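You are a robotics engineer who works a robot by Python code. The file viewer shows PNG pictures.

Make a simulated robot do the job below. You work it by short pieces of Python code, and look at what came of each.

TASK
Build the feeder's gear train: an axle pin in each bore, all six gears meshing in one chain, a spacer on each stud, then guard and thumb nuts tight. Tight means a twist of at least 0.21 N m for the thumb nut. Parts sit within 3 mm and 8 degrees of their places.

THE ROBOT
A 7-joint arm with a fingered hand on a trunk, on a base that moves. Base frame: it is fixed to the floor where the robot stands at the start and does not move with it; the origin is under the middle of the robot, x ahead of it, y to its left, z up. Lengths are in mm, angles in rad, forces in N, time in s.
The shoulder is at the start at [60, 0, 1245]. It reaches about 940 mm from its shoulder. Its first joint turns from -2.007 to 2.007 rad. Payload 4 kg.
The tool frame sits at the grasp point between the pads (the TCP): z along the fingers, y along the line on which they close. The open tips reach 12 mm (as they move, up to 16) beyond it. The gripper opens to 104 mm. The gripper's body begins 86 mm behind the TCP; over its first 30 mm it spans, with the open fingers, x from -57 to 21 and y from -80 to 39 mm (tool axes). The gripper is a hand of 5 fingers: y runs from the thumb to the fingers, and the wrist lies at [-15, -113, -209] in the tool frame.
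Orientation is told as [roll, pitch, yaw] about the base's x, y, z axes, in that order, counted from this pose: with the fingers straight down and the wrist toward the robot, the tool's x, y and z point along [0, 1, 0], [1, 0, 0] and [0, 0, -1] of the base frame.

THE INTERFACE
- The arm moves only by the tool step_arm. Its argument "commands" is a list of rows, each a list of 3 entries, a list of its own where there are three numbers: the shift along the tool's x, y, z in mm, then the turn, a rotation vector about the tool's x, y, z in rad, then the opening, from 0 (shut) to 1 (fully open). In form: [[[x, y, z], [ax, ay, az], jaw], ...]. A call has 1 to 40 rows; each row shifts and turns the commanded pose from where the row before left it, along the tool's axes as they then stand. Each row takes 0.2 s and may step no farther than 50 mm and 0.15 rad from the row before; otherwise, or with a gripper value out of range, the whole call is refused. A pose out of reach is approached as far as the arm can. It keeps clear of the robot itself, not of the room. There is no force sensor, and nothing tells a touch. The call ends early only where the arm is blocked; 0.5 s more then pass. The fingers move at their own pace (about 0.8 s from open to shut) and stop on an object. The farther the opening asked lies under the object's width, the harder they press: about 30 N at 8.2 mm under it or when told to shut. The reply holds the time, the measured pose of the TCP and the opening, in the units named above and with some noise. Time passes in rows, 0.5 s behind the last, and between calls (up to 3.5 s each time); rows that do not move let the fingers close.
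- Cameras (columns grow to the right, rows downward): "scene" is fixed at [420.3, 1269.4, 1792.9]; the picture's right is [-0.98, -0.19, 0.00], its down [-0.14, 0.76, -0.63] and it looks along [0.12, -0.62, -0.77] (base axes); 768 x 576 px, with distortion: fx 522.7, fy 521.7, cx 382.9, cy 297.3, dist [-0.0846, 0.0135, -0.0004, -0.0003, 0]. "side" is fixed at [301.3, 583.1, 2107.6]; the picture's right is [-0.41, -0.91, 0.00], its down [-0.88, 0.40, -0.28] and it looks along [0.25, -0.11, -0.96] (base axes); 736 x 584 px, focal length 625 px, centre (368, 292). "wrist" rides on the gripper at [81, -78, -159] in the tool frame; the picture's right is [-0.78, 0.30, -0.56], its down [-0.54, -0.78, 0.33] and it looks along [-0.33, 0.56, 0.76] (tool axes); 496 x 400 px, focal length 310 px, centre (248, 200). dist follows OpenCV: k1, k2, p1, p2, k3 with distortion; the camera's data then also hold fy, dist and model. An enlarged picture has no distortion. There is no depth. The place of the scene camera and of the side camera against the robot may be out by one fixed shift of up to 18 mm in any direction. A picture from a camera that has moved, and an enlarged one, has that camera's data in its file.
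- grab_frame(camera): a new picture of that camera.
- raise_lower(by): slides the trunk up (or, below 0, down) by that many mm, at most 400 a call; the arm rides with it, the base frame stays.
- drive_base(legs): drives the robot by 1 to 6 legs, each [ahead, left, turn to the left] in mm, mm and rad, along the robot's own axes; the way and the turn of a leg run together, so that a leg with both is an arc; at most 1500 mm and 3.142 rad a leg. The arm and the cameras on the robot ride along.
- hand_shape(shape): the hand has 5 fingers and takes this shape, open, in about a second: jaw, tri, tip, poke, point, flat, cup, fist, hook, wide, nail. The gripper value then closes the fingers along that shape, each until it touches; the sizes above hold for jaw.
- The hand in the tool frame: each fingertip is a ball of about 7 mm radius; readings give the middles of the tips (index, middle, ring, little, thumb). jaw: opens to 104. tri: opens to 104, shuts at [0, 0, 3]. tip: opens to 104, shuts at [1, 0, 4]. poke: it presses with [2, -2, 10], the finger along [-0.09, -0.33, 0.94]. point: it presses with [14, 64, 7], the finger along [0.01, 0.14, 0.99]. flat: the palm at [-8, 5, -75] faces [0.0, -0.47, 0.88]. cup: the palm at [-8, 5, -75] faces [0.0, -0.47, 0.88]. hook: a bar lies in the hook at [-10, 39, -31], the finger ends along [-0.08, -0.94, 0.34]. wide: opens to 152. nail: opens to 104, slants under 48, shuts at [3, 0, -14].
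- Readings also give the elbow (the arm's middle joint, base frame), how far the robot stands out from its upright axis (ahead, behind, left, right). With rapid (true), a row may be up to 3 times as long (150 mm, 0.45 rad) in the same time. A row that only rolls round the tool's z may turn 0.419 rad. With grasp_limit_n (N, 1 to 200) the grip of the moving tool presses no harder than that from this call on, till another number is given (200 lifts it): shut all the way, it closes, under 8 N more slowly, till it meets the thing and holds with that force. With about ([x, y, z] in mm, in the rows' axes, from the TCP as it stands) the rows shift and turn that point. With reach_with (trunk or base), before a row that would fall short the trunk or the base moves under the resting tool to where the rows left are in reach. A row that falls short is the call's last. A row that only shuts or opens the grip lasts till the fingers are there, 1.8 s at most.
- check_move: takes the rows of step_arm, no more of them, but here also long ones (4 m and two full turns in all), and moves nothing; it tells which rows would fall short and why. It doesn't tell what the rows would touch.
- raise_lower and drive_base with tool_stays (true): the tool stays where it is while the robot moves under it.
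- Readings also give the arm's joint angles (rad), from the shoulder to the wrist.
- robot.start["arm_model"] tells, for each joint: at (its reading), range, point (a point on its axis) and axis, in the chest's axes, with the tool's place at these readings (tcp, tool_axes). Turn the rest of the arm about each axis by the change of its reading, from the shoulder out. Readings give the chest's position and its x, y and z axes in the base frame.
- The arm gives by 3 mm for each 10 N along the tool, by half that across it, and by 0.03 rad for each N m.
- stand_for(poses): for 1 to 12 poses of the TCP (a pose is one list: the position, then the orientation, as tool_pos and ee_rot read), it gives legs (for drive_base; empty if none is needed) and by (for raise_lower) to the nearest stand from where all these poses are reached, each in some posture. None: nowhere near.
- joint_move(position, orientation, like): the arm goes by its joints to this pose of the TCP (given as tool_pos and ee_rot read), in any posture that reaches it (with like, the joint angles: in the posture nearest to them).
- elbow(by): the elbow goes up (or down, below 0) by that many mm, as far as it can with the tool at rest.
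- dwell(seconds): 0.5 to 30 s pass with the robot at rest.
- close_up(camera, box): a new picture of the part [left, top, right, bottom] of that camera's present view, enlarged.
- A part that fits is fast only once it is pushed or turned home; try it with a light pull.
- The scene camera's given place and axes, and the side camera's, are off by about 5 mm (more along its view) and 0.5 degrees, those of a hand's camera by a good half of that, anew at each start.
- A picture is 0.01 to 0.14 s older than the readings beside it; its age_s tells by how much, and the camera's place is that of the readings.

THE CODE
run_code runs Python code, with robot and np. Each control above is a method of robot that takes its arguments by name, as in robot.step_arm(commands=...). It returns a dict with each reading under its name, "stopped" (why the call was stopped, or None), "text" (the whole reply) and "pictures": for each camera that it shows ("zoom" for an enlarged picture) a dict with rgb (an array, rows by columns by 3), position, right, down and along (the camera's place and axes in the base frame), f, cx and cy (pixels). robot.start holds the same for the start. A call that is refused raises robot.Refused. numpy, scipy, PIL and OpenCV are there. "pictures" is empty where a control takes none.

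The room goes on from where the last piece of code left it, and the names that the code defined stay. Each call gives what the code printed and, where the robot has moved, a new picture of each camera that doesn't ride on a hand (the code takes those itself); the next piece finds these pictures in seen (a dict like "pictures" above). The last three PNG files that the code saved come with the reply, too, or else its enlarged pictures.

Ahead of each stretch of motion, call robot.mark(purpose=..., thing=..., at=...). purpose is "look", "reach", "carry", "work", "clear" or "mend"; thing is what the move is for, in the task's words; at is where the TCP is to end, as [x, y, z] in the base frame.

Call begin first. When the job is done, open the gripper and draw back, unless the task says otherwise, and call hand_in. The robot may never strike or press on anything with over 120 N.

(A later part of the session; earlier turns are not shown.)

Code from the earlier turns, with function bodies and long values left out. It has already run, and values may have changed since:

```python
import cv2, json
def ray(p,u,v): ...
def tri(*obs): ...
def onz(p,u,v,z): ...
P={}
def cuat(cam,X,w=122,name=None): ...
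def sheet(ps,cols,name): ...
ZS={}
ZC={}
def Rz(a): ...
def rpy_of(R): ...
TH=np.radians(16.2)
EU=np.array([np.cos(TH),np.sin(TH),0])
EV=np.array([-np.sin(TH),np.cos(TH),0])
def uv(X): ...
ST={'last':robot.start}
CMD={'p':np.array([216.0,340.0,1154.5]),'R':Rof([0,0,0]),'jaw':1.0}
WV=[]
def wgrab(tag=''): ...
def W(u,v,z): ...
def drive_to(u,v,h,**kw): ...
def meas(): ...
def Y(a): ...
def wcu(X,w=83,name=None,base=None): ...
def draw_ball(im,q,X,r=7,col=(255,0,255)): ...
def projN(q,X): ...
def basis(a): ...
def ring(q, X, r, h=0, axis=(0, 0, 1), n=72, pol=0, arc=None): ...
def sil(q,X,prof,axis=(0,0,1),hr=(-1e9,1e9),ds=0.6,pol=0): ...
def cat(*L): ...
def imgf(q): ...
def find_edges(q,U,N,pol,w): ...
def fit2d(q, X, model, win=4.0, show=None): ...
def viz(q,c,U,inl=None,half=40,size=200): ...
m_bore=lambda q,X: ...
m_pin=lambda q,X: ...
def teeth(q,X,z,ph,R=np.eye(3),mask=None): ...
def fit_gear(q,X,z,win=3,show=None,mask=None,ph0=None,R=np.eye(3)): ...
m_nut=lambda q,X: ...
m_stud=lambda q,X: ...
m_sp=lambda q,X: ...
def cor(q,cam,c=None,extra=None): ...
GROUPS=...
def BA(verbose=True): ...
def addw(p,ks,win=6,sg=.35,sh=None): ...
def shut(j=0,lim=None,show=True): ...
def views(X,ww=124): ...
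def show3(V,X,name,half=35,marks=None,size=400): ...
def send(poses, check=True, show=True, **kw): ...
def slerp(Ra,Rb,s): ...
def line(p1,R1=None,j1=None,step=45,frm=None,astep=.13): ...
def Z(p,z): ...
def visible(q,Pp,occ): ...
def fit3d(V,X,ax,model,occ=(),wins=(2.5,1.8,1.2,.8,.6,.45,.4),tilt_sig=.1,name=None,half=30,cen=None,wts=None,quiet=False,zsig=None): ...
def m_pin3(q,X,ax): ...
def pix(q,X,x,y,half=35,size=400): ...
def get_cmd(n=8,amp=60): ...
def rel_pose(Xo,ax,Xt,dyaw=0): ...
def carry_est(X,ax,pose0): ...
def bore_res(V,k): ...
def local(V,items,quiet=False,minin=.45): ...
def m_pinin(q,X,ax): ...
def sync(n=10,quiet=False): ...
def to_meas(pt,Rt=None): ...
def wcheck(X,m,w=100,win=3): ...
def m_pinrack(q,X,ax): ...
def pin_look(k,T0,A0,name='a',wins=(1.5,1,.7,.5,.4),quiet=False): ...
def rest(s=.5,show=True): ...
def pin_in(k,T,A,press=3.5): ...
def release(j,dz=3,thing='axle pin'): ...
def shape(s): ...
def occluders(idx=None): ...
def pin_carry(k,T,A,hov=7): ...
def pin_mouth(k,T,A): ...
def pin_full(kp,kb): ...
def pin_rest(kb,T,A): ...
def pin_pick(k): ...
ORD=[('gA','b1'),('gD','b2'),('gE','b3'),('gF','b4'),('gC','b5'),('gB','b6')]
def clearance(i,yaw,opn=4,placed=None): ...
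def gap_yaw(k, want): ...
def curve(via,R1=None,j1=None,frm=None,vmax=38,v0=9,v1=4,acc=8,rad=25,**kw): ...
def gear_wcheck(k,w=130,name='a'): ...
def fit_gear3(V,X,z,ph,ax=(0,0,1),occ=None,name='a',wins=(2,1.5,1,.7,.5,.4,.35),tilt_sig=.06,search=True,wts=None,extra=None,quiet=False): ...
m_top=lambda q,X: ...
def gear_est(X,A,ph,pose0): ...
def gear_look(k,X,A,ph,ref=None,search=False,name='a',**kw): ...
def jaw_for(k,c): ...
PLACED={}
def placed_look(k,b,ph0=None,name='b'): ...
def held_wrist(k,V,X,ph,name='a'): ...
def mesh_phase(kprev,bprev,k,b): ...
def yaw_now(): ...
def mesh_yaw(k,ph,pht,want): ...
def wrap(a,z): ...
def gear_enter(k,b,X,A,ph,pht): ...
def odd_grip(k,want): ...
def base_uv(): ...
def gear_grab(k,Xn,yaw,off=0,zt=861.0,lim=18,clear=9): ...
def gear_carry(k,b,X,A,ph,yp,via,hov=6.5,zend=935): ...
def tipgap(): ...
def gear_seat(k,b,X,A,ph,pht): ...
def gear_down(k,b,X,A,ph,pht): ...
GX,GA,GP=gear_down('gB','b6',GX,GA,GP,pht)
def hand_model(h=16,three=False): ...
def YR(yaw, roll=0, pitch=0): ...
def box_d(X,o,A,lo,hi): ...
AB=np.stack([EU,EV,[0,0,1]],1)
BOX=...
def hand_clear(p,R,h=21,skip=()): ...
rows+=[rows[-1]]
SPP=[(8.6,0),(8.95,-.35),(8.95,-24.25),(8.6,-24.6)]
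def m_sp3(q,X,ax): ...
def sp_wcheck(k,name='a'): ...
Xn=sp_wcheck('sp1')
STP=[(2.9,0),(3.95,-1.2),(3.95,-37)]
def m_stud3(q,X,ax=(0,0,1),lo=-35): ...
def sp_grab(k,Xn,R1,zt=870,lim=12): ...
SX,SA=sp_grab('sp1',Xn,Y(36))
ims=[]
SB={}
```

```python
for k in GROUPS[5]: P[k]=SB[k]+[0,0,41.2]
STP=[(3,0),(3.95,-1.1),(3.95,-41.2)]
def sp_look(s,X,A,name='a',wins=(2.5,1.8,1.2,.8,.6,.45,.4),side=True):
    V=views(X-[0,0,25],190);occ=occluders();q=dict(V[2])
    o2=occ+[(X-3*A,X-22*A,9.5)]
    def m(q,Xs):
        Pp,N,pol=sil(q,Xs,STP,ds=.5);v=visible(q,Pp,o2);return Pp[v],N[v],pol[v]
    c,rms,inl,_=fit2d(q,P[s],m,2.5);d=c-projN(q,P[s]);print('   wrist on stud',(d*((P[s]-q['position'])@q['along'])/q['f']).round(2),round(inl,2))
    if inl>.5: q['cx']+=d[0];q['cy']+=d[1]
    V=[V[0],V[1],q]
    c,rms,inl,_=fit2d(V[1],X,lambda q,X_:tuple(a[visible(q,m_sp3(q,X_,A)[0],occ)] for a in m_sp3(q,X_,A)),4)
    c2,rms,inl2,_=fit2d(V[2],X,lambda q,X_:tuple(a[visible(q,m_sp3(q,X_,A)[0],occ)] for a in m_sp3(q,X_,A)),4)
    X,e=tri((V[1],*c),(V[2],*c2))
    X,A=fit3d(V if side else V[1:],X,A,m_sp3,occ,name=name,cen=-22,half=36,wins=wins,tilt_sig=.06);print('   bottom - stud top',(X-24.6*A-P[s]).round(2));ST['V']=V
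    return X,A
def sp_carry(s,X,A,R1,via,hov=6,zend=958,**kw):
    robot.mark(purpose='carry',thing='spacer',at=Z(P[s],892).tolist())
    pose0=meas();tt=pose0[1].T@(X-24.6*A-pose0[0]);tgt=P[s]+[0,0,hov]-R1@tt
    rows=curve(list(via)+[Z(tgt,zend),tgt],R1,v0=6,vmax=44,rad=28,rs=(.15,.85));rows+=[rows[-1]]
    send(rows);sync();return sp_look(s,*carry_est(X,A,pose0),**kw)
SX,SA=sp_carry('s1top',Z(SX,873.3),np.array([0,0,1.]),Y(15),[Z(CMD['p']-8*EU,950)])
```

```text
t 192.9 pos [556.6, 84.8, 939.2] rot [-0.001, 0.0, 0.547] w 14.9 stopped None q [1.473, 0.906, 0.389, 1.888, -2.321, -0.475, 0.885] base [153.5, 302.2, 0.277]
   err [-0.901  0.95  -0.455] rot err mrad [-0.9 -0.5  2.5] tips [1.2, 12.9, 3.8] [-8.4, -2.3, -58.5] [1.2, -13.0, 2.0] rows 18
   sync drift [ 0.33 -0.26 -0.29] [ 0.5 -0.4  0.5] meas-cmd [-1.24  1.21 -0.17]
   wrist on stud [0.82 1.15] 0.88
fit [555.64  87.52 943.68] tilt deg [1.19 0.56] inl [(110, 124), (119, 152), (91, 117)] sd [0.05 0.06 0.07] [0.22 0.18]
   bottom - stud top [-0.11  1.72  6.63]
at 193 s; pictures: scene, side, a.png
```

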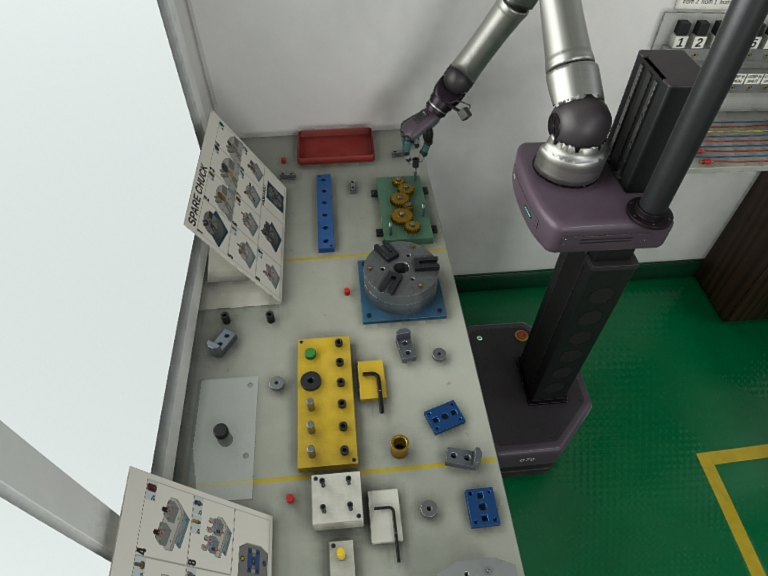

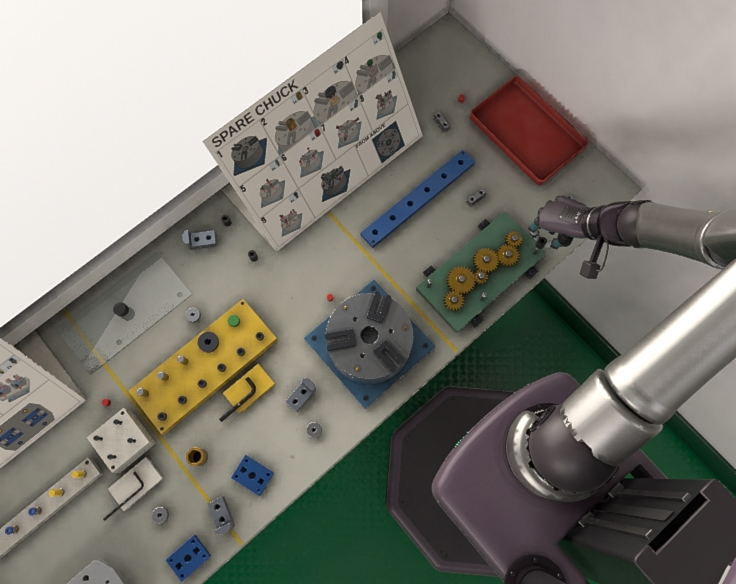

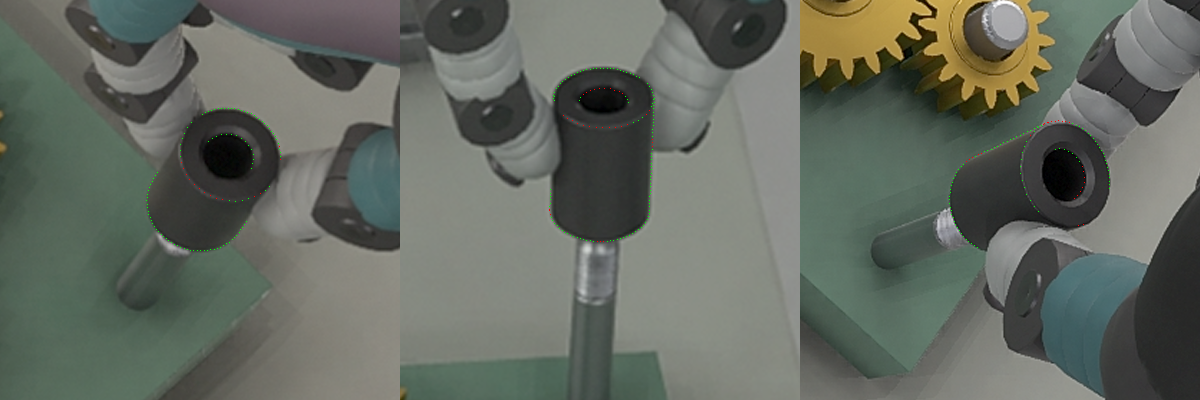

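```python
def sp_down(s,X,A,side=True):
    pose0=meas();e=pose0[0]-CMD['p'];h0=(X-24.6*A-P[s])[2];h1=min(2.5,h0-1)
    p1,R1=rel_pose(X-24.6*A,A,P[s]+[0,0,h1]);p1=p1+.3*e*[1,1,0]
    robot.mark(purpose='work',thing='spacer',at=(p1-[0,0,h1+41.2]).tolist())
    send(line(p1,R1,step=4,astep=.05)+[(p1-[0,0,h1-h],R1,0) for h in (.5,-2,-5,-8)])
    X,A=sp_look(s,*carry_est(X,A,pose0),name='b',side=side);b=X-24.6*A-P[s];ST['s']=(X,A)
    assert b[2]<-4.5 and np.linalg.norm(b[:2])<1.6
    pose0=meas();c=CMD['p']-.6*((X-12*A-P[s])*[1,1,0]);R1=CMD['R']
    send([(c-[0,0,b[2]-h],R1,0) for h in (-13,-21,-30,-37,-41,-42.5)])
    X,A=carry_est(X,A,pose0);print('   pred top',(X-SB[s]).round(2))
    V=views(SB[s]+[0,0,22],190);X,A=fit3d(V if side else V[1:],SB[s]+[0,0,max(24.6,(X-SB[s])[2])],[0,0,1],m_sp3,occluders()+[(SB[s]+[0,0,29],P[s],4.5)],name='a',cen=-5,half=36,tilt_sig=.01,wts=(1,1,.2) if side else (1,.2));print('   top - foot',(X-SB[s]).round(2))
sp_down('s1top',SX,SA)
```

```text
t 194.4 pos [556.9, 81.6, 926.2] rot [0.003, -0.021, 0.547] w 14.9 stopped None q [1.497, 0.956, 0.4, 1.869, -2.307, -0.471, 0.836] base [153.5, 302.2, 0.277]
   err [-0.258 -0.438  1.467] rot err mrad [3.4 4.5 2.3] tips [1.2, 12.9, 3.8] [-8.4, -2.3, -58.5] [1.2, -13.0, 2.0] rows 6
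   wrist on stud [0.21 0.47] 0.87
fit [555.06  85.1  930.07] tilt deg [ 0.35 -1.11] inl [(95, 128), (139, 154), (114, 135)] sd [0.05 0.06 0.06] [0.2  0.18]
   bottom - stud top [-0.33  0.03 -6.98]
t 196.2 pos [556.8, 83.5, 889.6] rot [0.001, -0.021, 0.547] w 15.1 stopped None q [1.524, 1.066, 0.429, 1.833, -2.327, -0.41, 0.796] base [153.4, 302.3, 0.277]
   err [-0.511  1.331  0.39 ] rot err mrad [1.7 3.5 2.3] tips [1.0, 13.3, 2.2] [-8.4, -2.3, -58.5] [0.3, -13.2, 1.6] rows 6
   pred top [-0.29  1.45 22.21]
fit [555.65  85.26 895.53] tilt deg [ 0.27 -0.85] inl [(83, 103), (90, 135), (0, 97)] sd [0.06 0.09 0.1 ] [0.23 0.2 ]
   top - foot [ 0.41 -0.3  24.28]
at 196 s; pictures: scene, side, b.png, a.png
```

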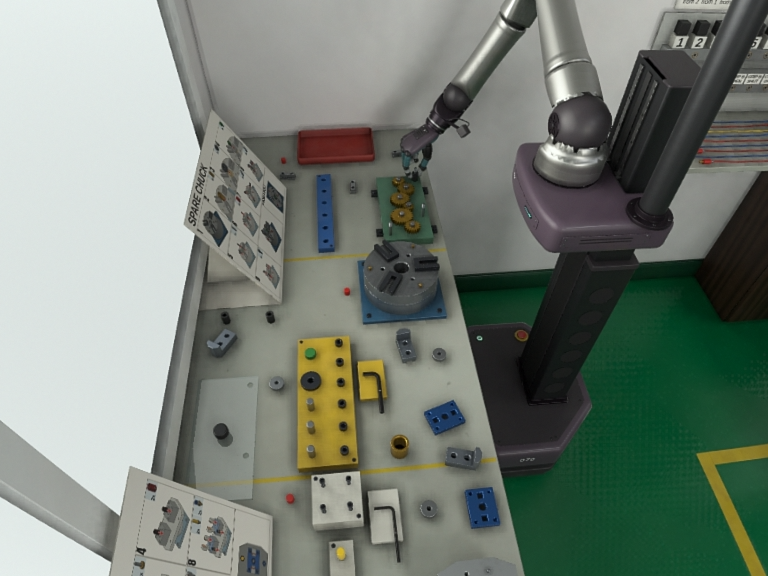

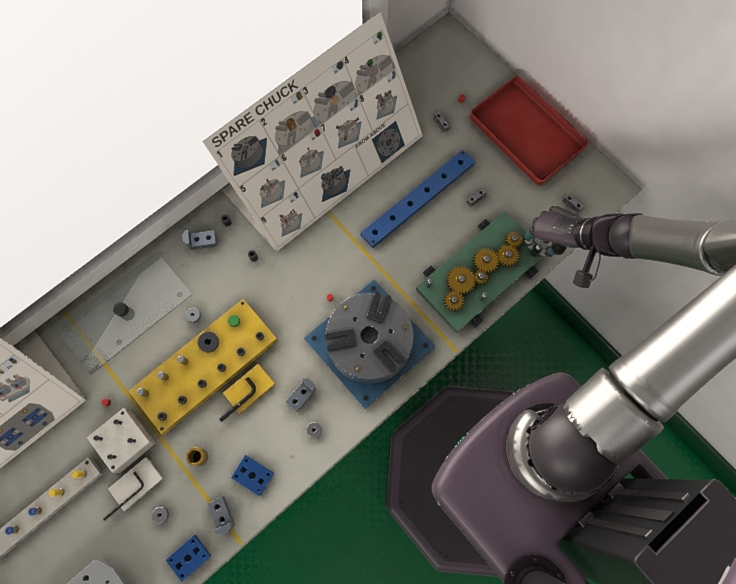

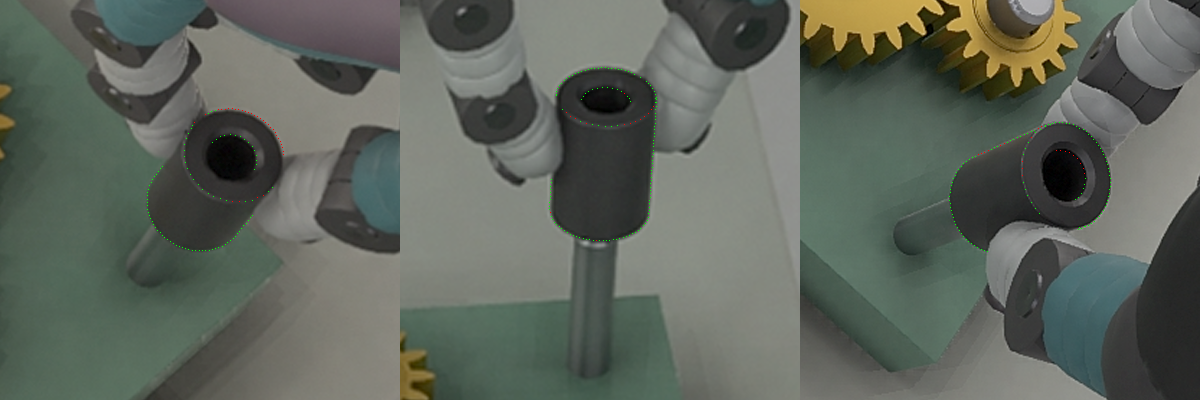

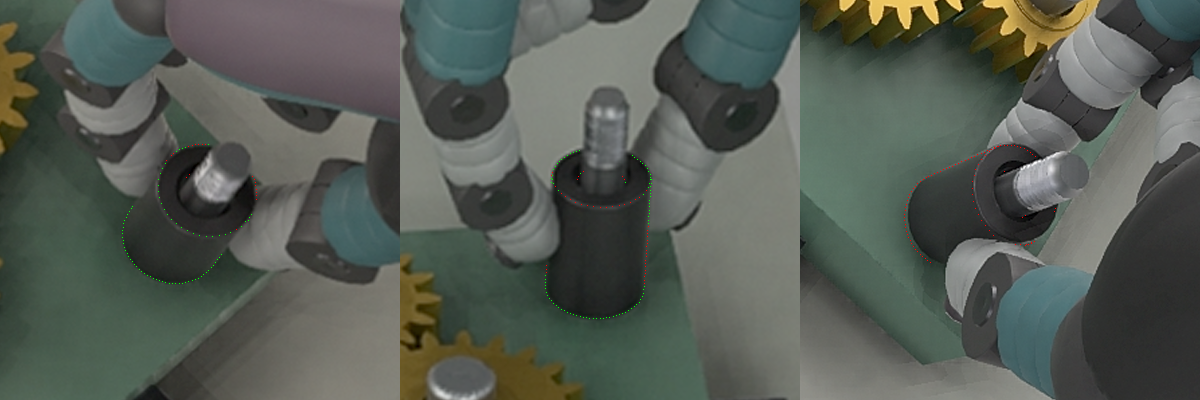

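```python
def path_clear(rows,h=None,skip=('signbase',)):
    out=[];prev=(CMD['p'],CMD['R'],CMD['jaw'])
    for r_ in rows:
        for f in (.5,1): out.append(hand_clear(prev[0]+(r_[0]-prev[0])*f,slerp(prev[1],r_[1],f),h or max(16,r_[2]*52+7),skip))
        prev=r_
    return min(out)
send(release(.26,1.3,'spacer'),check=False,show=False)
R2=YR(20,24)
robot.mark(purpose='reach',thing='spacer',at=Z(P['sp2'],870).tolist())
rows=curve([Z(CMD['p'],955),W(800,190,965),Z(P['sp2']+6*EV-10*EU,950),Z(P['sp2']+2*EV,897)],R2,.29,v0=6,vmax=44,rad=30,rs=(.15,.8));rows+=[rows[-1]]
c=path_clear(rows);print(c);assert c[0]>12
send(rows);sync()
Xn=sp_wcheck('sp2')
```

```text
(30, 'sign')
t 203.0 pos [794.1, 628.8, 894.3] rot [-0.417, -0.002, 0.632] w 29.8 stopped None q [0.265, 1.52, 1.044, 1.3, -2.251, 0.908, 0.983] base [153.5, 302.3, 0.277]
   err [-1.24   2.546 -2.7  ] rot err mrad [ 2.7 -0.5  0.2] tips [-0.1, 21.3, 3.4] [-8.3, -4.6, -47.1] [-0.2, -23.9, 2.4] rows 22
   sync drift [-0.35  0.31 -0.01] [ 2.1 -2.1  2.3] meas-cmd [-0.89  2.23 -2.69]
   wrist says [ 2.28 -1.88  0.  ] inl 0.93 in tool [ 1.5  -0.5  21.98]
at 203 s; pictures: scene, side, a.png
```

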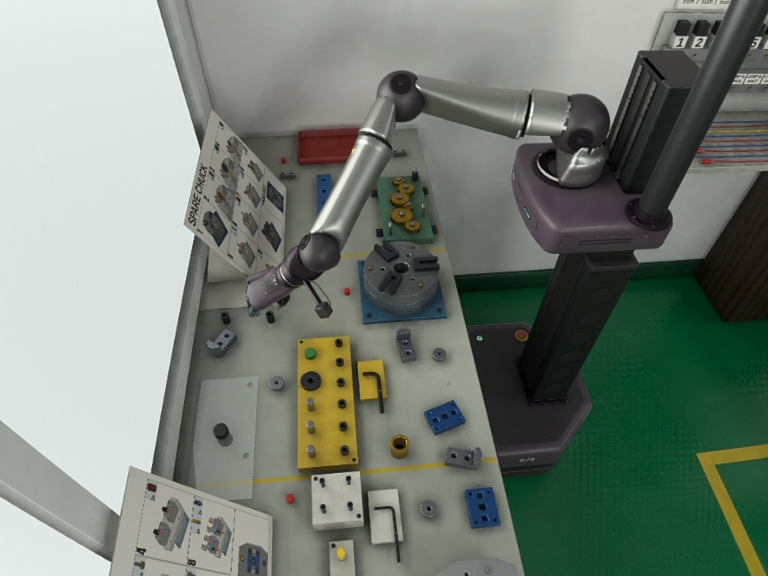

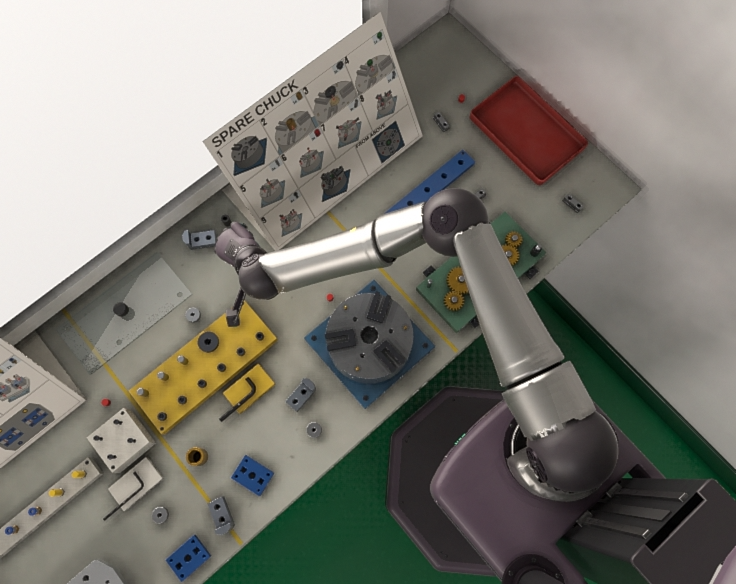

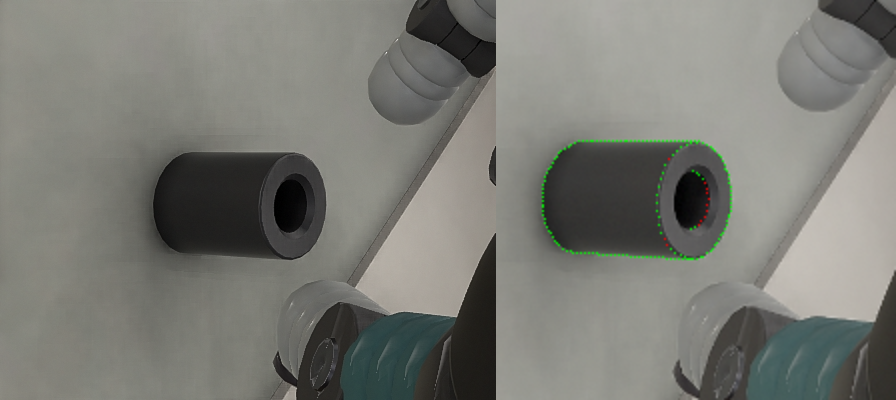

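```python
def sp_grab(k,Xn,R1,zt=869.5,lim=12):
    p,R=meas();e=p-CMD['p'];off=R1@[.4,.5,3.3]*[1,1,0];g=Z(Xn,zt)-off-.3*e;j0=CMD['jaw']
    rows=curve([Z(g,CMD['p'][2]-.3*(CMD['p'][2]-zt)),g],R1,j0,v0=6,v1=4,acc=5,vmax=16,rad=6,rs=(0,.5));rows+=[(g,R1,.26)]
    send(rows);Xw=sp_wcheck(k,'b');Xw=(Xw+P[k])/2;p,R=meas();e=Z(Xw,p[2])-off-p;et=R.T@e;print('   off aim',et.round(2))
    if abs(et[0])>2 or abs(et[1])>2.5:
        send([(CMD['p']+.65*e,R1,.225)],check=False)
    shut(0,lim)
    if tipgap()>30.5: shut(0,lim)
    V=views(Xn-[0,0,10],150);occ=occluders()
    X,A=fit3d(V[1:],P[k],[0,0,1],m_sp3,occ,name='a',cen=-10,half=30,tilt_sig=.03);p,R=meas();print('   in tool',(R.T@(X-p)).round(2),'gap',tipgap().round(1));return X,A
SX,SA=sp_grab('sp2',(Xn+P['sp2'])/2,R2)
```

```text
t 204.8 pos [796.1, 623.9, 870.1] rot [-0.416, 0.0, 0.631] w 23.6 stopped None q [0.262, 1.571, 1.028, 1.269, -2.297, 0.888, 0.998] base [153.5, 302.3, 0.277]
   err [-0.224  0.686 -0.206] rot err mrad [ 2.3  1.7 -0.8] tips [0.4, 15.9, 2.8] [-9.2, -3.8, -49.7] [-0.2, -14.6, 2.1] rows 5
   wrist says [ 2.65 -0.1   0.  ] inl 0.86 in tool [-2.49  2.17 -2.73]
   off aim [ 0.57  0.63 -0.25]
t 206.1 pos [796.1, 623.9, 870.1] rot [-0.416, 0.0, 0.631] w 14.0 stopped None q [0.262, 1.571, 1.028, 1.269, -2.297, 0.888, 0.998] base [153.5, 302.3, 0.277]
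   tips [0.6, 12.3, 3.4] [-9.2, -3.8, -49.7] [-0.1, -14.1, 2.7]
fit [793.51 625.98 876.47] tilt deg [0.1  0.35] inl [(63, 150), (127, 146)] sd [0.11 0.08 0.1 ] [0.24 0.28]
   in tool [ 0.36 -0.87 -7.12] gap 26.4
at 206 s; pictures: scene, side, b.png, a.png
```

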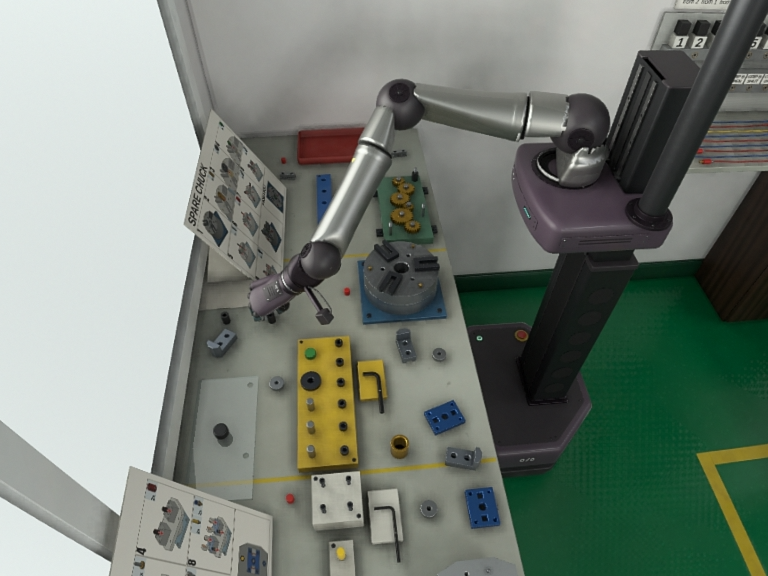

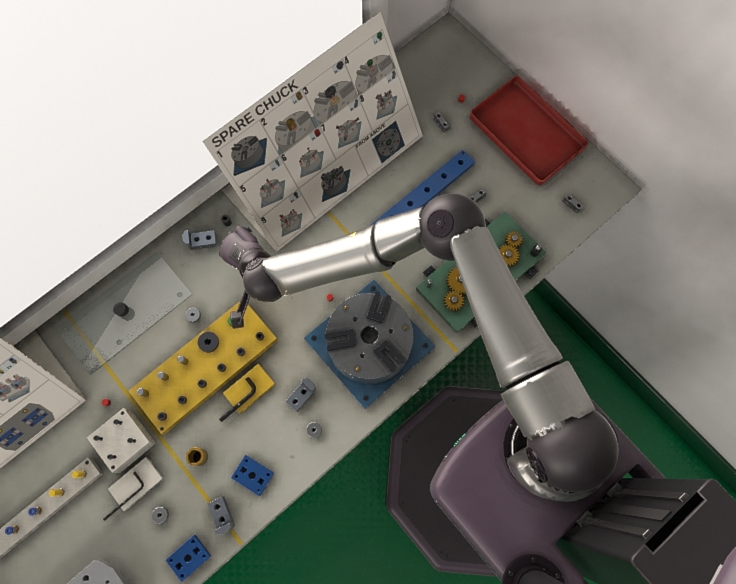

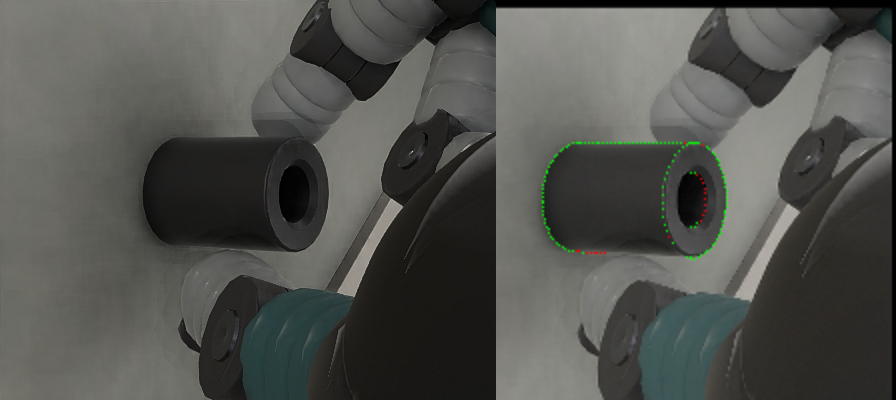

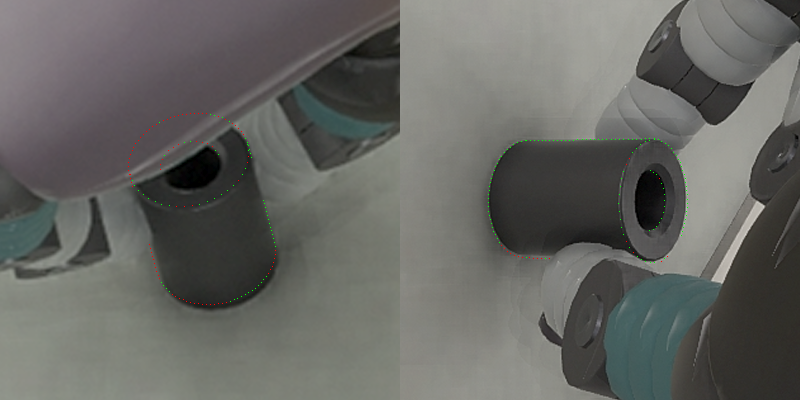

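```python
R2b=YR(8,24)
pose0=meas();tt=pose0[1].T@(SX-24.6*SA-pose0[0]);tgt=P['s3top']+[0,0,6]-R2b@tt
via=[Z(CMD['p']-6*EU+4*EV,965),W(800,240,972)]
rows=curve(via+[Z(tgt,965),tgt],R2b,v0=6,vmax=44,rad=28,rs=(.15,.85));print(path_clear(rows),hand_clear(tgt-[0,0,47],R2b))
assert path_clear(rows)[0]>12
SX,SA=sp_carry('s3top',SX,np.array([0,0,1.]),R2b,via,zend=965,side=False)
```

```text
(23, 'sign') (28, 'chuck')
t 210.4 pos [581.4, 316.3, 938.9] rot [-0.418, -0.001, 0.424] w 12.6 stopped None q [1.182, 1.265, 0.942, 2.379, -2.705, 1.089, 1.389] base [153.5, 302.3, 0.277]
   err [-1.54   0.041  2.213] rot err mrad [ 1.2 -0.6  1.6] tips [0.8, 12.8, 4.2] [-7.6, -2.2, -58.9] [1.3, -15.1, 2.6] rows 18
   sync drift [ 0.12 -0.1  -0.08] [ 0.1 -0.   1.9] meas-cmd [-1.66  0.14  2.29]
   wrist on stud [ 1.55 -1.05] 0.94
fit [581.56 317.68 942.82] tilt deg [ 0.75 -1.9 ] inl [(132, 152), (133, 151)] sd [0.07 0.08 0.07] [0.26 0.23]
   bottom - stud top [ 0.38 -0.28  5.78]
at 210 s; pictures: scene, side, a.png
```

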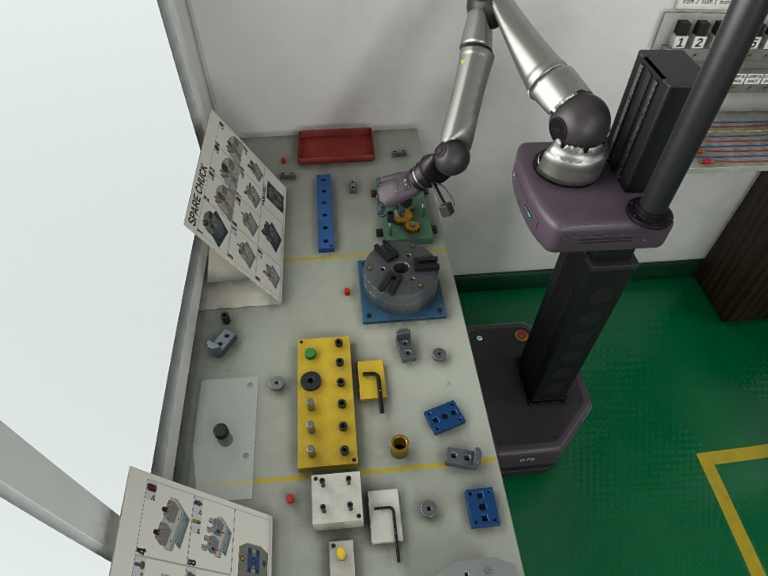

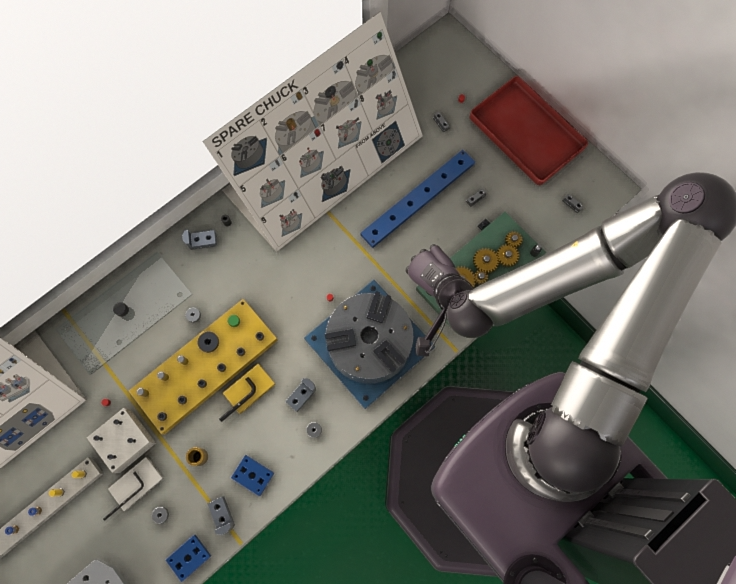

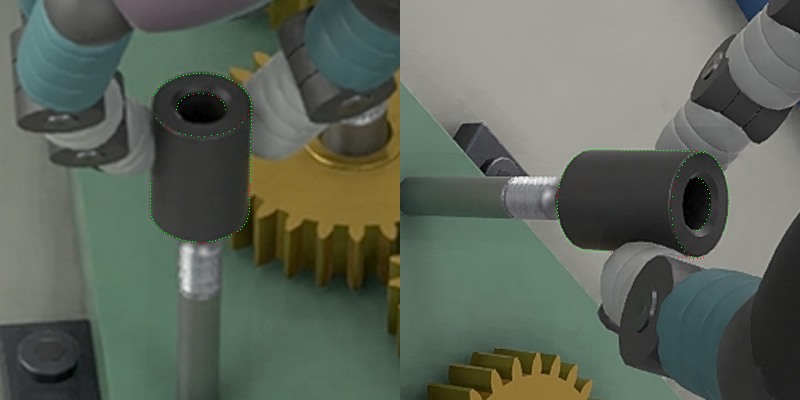

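```python
sp_down('s3top',SX,SA,side=False)
```

```text
t 212.0 pos [581.3, 316.1, 922.9] rot [-0.453, 0.006, 0.424] w 12.5 stopped None q [1.136, 1.316, 0.894, 2.36, -2.751, 1.152, 1.401] base [153.5, 302.3, 0.277]
   err [-0.613 -1.074  0.012] rot err mrad [-0.4  4.6  0.9] tips [0.8, 12.8, 4.2] [-7.6, -2.2, -58.9] [1.3, -15.1, 2.6] rows 5
   wrist on stud [ 1.03 -0.02] 0.98
fit [580.19 318.15 927.2 ] tilt deg [-0.75  0.67] inl [(119, 158), (132, 149)] sd [0.06 0.09 0.07] [0.27 0.23]
   bottom - stud top [-0.34 -0.91 -9.85]
t 213.7 pos [583.2, 318.2, 889.8] rot [-0.453, 0.006, 0.423] w 11.1 stopped None q [1.11, 1.408, 0.819, 2.306, -2.848, 1.171, 1.426] base [153.4, 302.3, 0.277]
   err [ 0.982  0.566 -0.436] rot err mrad [-0.4  4.6 -0.1] tips [1.0, 12.1, 3.3] [-7.9, -1.8, -57.5] [0.0, -13.7, 3.0] rows 6
   pred top [ 1.24  1.48 22.85]
fit [581.42 317.78 894.93] tilt deg [-0.21 -0.1 ] inl [(75, 108), (0, 107)] sd [0.09 0.19 0.18] [0.37 0.27]
   top - foot [ 0.56 -1.   23.68]
at 214 s; pictures: scene, side, b.png, a.png
```

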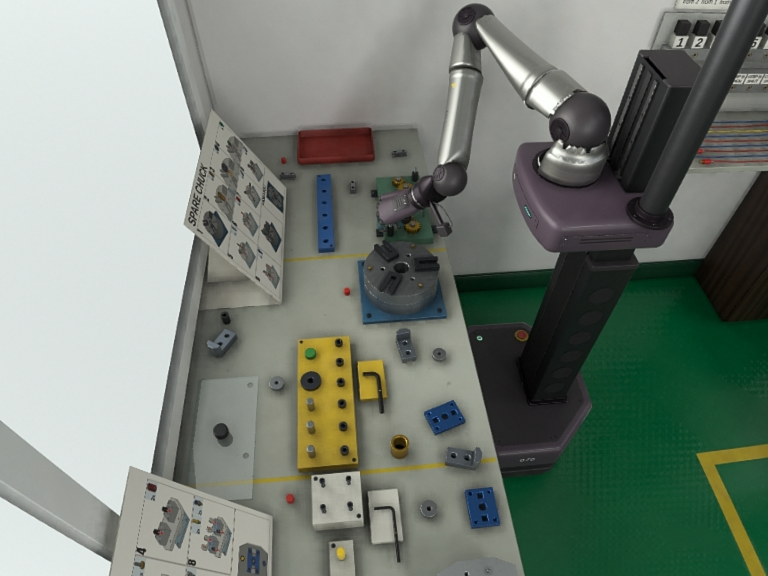

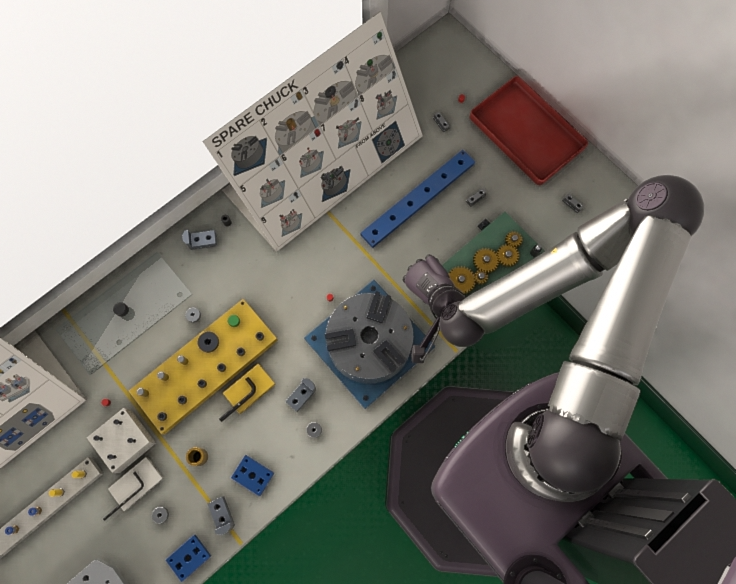

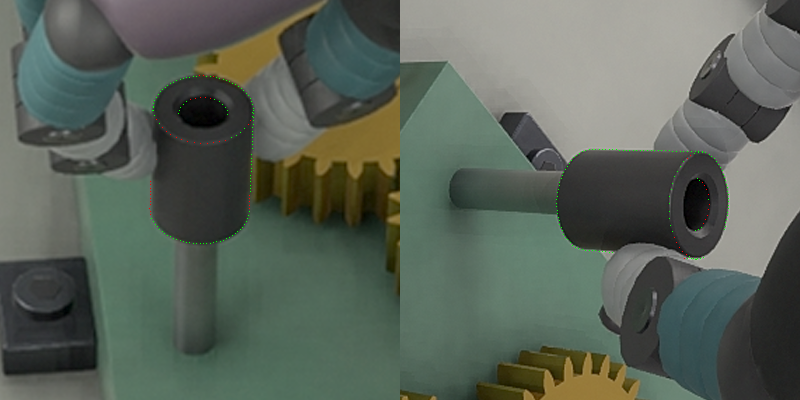

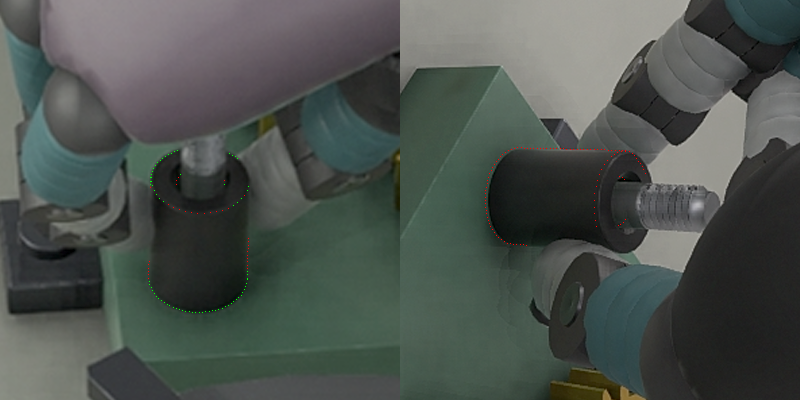

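```python
qb=cor(cuat('scene',W(1060,380,860),160),'scene');qc_=cor(cuat('side',W(1060,400,860),140),'side')
for nm,a,b in (('hole1',(357,365),(431,342)),('hole2',(296,375),(399,381)),('tall',(238,362),(367,385)),('c1',(388,328),(425,310)),('c2',(398,398),(477,335)),('t1',(250,328),(347,365)),('t2',(255,398),(398,392)),('sp3',(444,263),(421,245))):
    X,e=tri((qc_,*a),(qb,*b));print(nm,uv(X).round(0),np.round(e,1))
# sill edges: lines along v seen in both cameras
def line_uz(a,b):
    o1,d1=ray(qc_,*a);o2,d2=ray(qb,*b);A=np.array([[d1@EU,-d2@EU],[d1[2],-d2[2]]]);t=np.linalg.solve(A,[(o2-o1)@EU,(o2-o1)[2]]);return uv(o1+t[0]*d1).round(0)
print('sill top front',line_uz((200,200),(240,300)),'sill lower',line_uz((200,272),(283,300)))
BOX['jaw']=(np.zeros(3),AB,np.array([1005,400,849]),np.array([1072,462,872]))
BOX['jawT']=(np.zeros(3),AB,np.array([1035,440,849]),np.array([1080,478,897]))
for roll in (15,20,25,30):
    print(roll,[(y,)+min(hand_clear(Z(P['sp3'],z),YR(y,roll),skip=('signbase',)) for z in (870,890,910,930,950)) for y in (-20,-10,0,10,20)])
```

```text
hole1 [1031.  425.  867.] [0.2 0.2]
hole2 [1043.  446.  867.] [0.3 0.3]
tall [1051.  461.  888.] [1.2 1.2]
c1 [1036.  406.  866.] [0.2 0.2]
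c2 [1010.  420.  864.] [0.2 0.2]
t1 [1062.  449.  886.] [0.5 0.5]
t2 [1037.  464.  885.] [0.2 0.2]
sp3 [1040.  372.  874.] [0.6 0.6]
sill top front [1100.  433.  923.] sill lower [1095.  450.  885.]
15 [(-20, 6, 'sign'), (-10, 9, 'sign'), (0, 13, 'sign'), (10, 12, 'jaw'), (20, 7, 'jaw')]
20 [(-20, 10, 'jaw'), (-10, 13, 'jaw'), (0, 16, 'jaw'), (10, 11, 'jaw'), (20, 7, 'jaw')]
25 [(-20, 8, 'jaw'), (-10, 11, 'jaw'), (0, 15, 'jaw'), (10, 10, 'jaw'), (20, 6, 'jaw')]
30 [(-20, 7, 'jaw'), (-10, 10, 'jaw'), (0, 13, 'jaw'), (10, 8, 'jaw'), (20, 5, 'jaw')]
at 214 s; pictures: 1008_zoom.png, 1009_zoom.png
```

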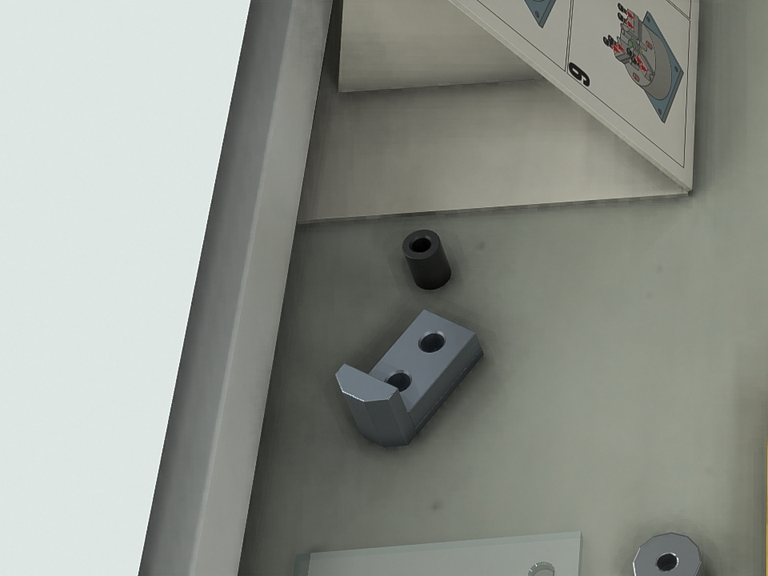

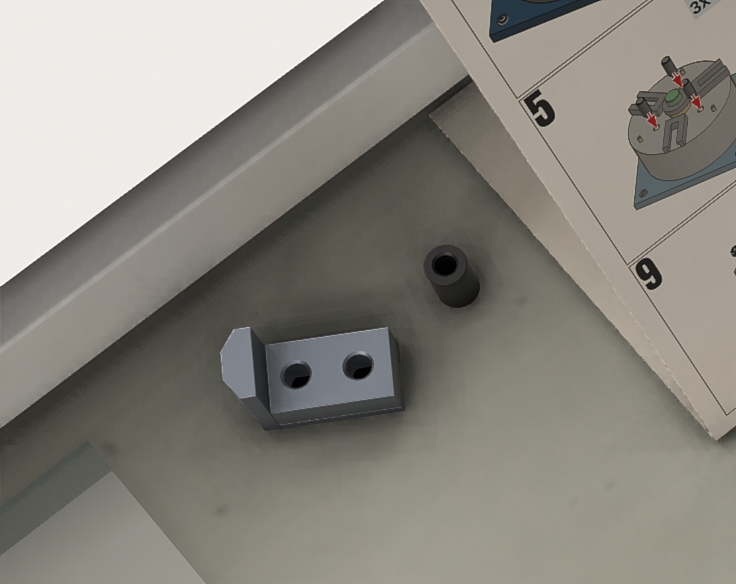

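```python
BOX['sill']=(np.zeros(3),AB,np.array([1096,-120,880]),np.array([1300,2000,926]))
BOX['window']=(np.zeros(3),AB,np.array([1125,-400,849]),np.array([1300,2000,2000]))
BOX['jaw']=(np.zeros(3),AB,np.array([1008,404,849]),np.array([1066,462,868]))
BOX['jawT']=(np.zeros(3),AB,np.array([1035,446,849]),np.array([1068,476,890]))
for pitch in (0,8,14):
  for roll in (18,24,30):
    print(pitch,roll,[(y,)+min(hand_clear(Z(P['sp3'],z),YR(y,roll,pitch),h=20.5,skip=('signbase',)) for z in (870,890,910,930,950)) for y in (-20,-10,0,10,20)])
def legs_for(poses):
    return robot.stand_for(poses=[list(map(float,p))+list(map(float,rpy_of(R))) for p,R in poses])['text']
print(legs_for([(Z(P['sp3'],870),YR(0,22,8)),(Z(P['s2top'],892),YR(35,22,8)),(Z(P['knob'],878),Y(20))]))
```

```text
0 18 [(-20, 3, 'sill'), (-10, 3, 'sill'), (0, 4, 'sill'), (10, 7, 'sill'), (20, 10, 'sill')]
0 24 [(-20, 2, 'sill'), (-10, 2, 'sill'), (0, 4, 'sill'), (10, 7, 'sill'), (20, 11, 'sill')]
0 30 [(-20, 1, 'sill'), (-10, 2, 'sill'), (0, 4, 'sill'), (10, 8, 'sill'), (20, 11, 'jaw')]
8 18 [(-20, 7, 'sill'), (-10, 7, 'sill'), (0, 9, 'sill'), (10, 11, 'sill'), (20, 11, 'sign')]
8 24 [(-20, 5, 'sill'), (-10, 6, 'sill'), (0, 9, 'sill'), (10, 12, 'sill'), (20, 13, 'jaw')]
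8 30 [(-20, 4, 'sill'), (-10, 6, 'sill'), (0, 9, 'sill'), (10, 13, 'sill'), (20, 12, 'jaw')]
14 18 [(-20, 10, 'sill'), (-10, 10, 'sign'), (0, 10, 'sign'), (10, 12, 'sign'), (20, 6, 'sign')]
14 24 [(-20, 9, 'sill'), (-10, 10, 'sill'), (0, 12, 'sill'), (10, 15, 'sign'), (20, 14, 'jaw')]
14 30 [(-20, 7, 'sill'), (-10, 9, 'sill'), (0, 12, 'sill'), (10, 16, 'jaw'), (20, 13, 'jaw')]
legs: [[150.0, 150.0, 0.0]]
by: 0.0
at 214 s; pictures: scene, side
```

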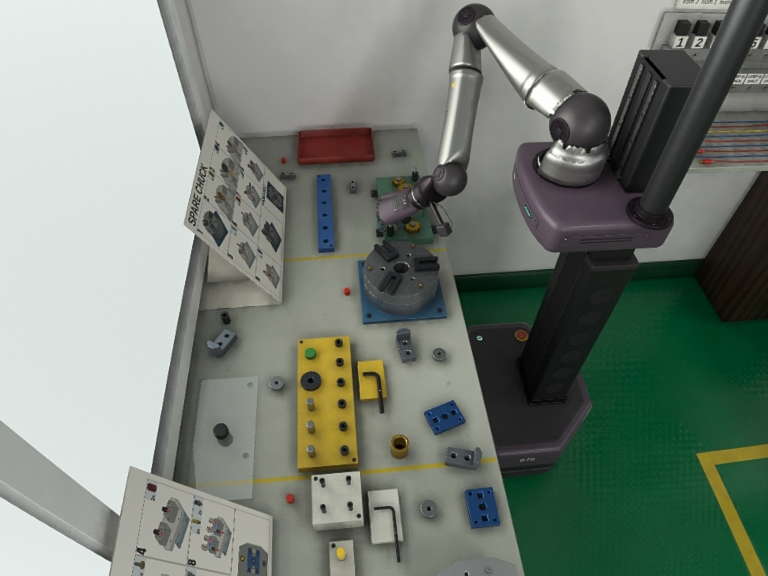

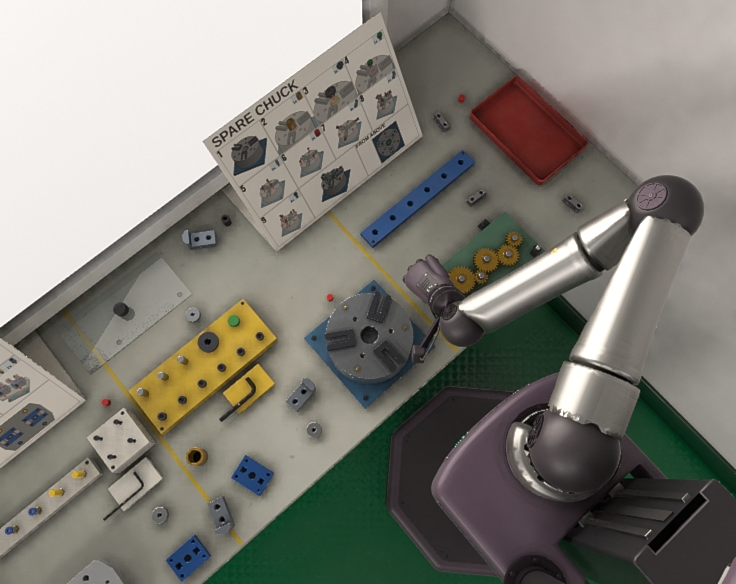

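```python
def pre_drive(post,Rpost,u,v,h):
    x,y,h0=ST['last']['robot x, y, heading'];T=Rz(h0-h);return np.array([x,y,0])+T@(post-W(u,v,0)),T@Rpost
R3=YR(15,25,8);H3=TH-np.radians(15)
send(release(.26,1.3,'spacer'),check=False,show=False)
robot.mark(purpose='reach',thing='spacer',at=Z(P['sp3'],870).tolist())
pre,Rp=pre_drive(W(860,395,975),R3,280,370,H3)
rows=curve([Z(CMD['p'],968),pre],Rp,.27,v0=6,vmax=44,v1=10,rad=30,rs=(.2,.95));c=path_clear(rows);print(c,uv(pre));assert c[0]>12
send(rows)
drive_to(280,370,H3);sync();print(base_uv(),uv(meas()[0]))
rows=curve([Z(P['sp3']+4*EV-14*EU,950),Z(P['sp3']+1*EV-2*EU,900)],R3,.27,vmax=32,rad=25);rows+=[rows[-1]];c=path_clear(rows);print(c);assert c[0]>10
send(rows);sync()
Xn=sp_wcheck('sp3')
```

```text
(17, 'chuck') [786.502 418.552 975.   ]
t 219.3 pos [639.3, 620.6, 973.7] rot [-0.441, -0.124, 0.855] w 27.9 stopped None q [0.456, 1.368, 1.143, 1.986, -2.531, 1.124, 1.243] base [153.5, 302.3, 0.277]
   err [ 0.799 -0.76  -1.3  ] rot err mrad [-2.5  0.9 -5. ] tips [0.2, 20.6, 3.9] [-9.3, -4.3, -48.0] [0.5, -21.8, 2.7] rows 14
t 220.9 pos [717.4, 615.0, 973.5] rot [-0.442, -0.124, 0.594] w 27.9 stopped None q [0.456, 1.368, 1.143, 1.986, -2.531, 1.124, 1.243] base [164.3, 435.2, 0.007]
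   sync drift [79.33 -6.9  -1.05] [  -3.9   -0.4 -267.2] meas-cmd [-0.43  0.54 -0.45]
[279.193 372.082   0.   ] [860.494 390.432 973.5  ]
(16, 'sill')
t 223.5 pos [890.5, 647.8, 900.4] rot [-0.443, -0.125, 0.602] w 27.9 stopped None q [0.209, 1.578, 1.072, 1.253, -2.454, 0.756, 0.97] base [164.4, 435.4, 0.007]
   err [-1.581  0.288  0.4  ] rot err mrad [-3.2 -0.4 -2.2] tips [0.2, 20.6, 3.9] [-9.3, -4.3, -48.0] [0.5, -21.8, 2.7] rows 12
   sync drift [ 0.07  0.36 -0.25] [ 0.2 -1.   0.6] meas-cmd [-1.65 -0.08  0.65]
   wrist says [-0.24 -1.27  0.  ] inl 0.79 in tool [ 8.22 -1.54 25.77]
at 223 s; pictures: scene, side, a.png
```

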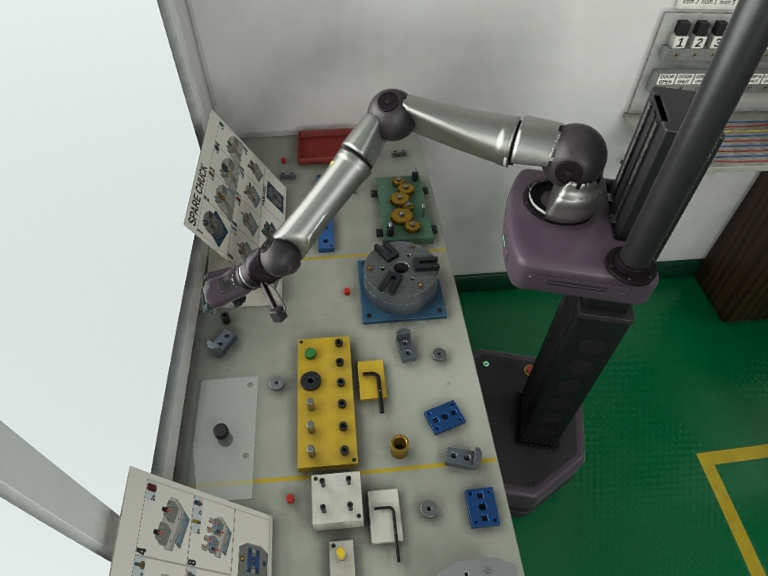

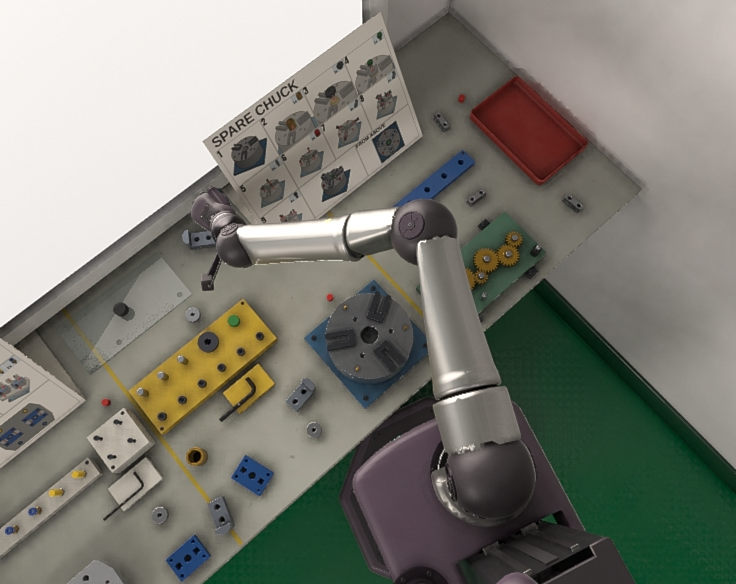

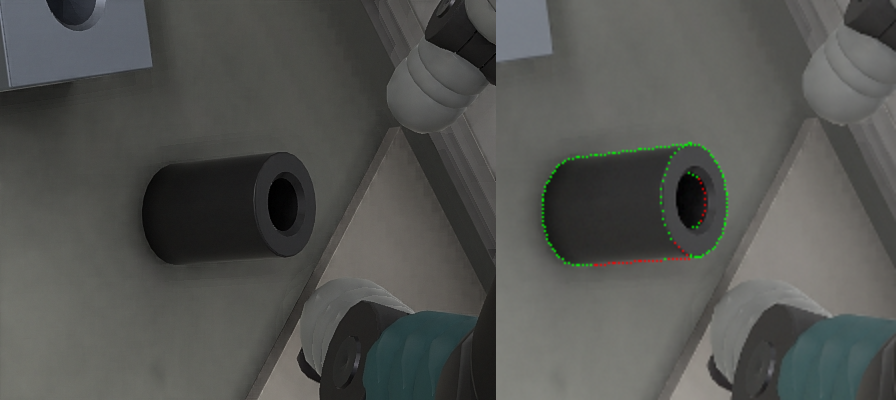

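```python
SX,SA=sp_grab('sp3',(Xn+P['sp3'])/2,R3,zt=869.3)
```

```text
t 225.1 pos [891.7, 648.0, 868.6] rot [-0.442, -0.127, 0.599] w 27.9 stopped None q [0.188, 1.635, 1.045, 1.203, -2.513, 0.728, 1.011] base [164.4, 435.5, 0.007]
   err [-1.63   1.149 -0.505] rot err mrad [-1.3 -1.5 -5.1] tips [0.2, 20.6, 3.9] [-9.3, -4.3, -48.0] [0.5, -21.8, 2.7] rows 6
   wrist says [ 1.25 -0.06  0.  ] inl 0.77 in tool [-4.64  3.25 -2.93]
   off aim [-1.31  1.22  0.79]
t 226.3 pos [891.7, 647.9, 868.7] rot [-0.442, -0.127, 0.599] w 13.8 stopped None q [0.188, 1.635, 1.045, 1.203, -2.513, 0.728, 1.011] base [164.4, 435.5, 0.007]
   tips [2.2, 12.5, 4.2] [-9.5, -2.7, -50.1] [0.3, -15.9, 2.9]
fit [891.16 647.12 875.02] tilt deg [-2.03 -0.51] inl [(68, 145), (119, 135)] sd [0.13 0.08 0.1 ] [0.22 0.26]
   in tool [-3.04 -0.08 -5.62] gap 28.5
at 226 s; pictures: scene, side, b.png, a.png
```

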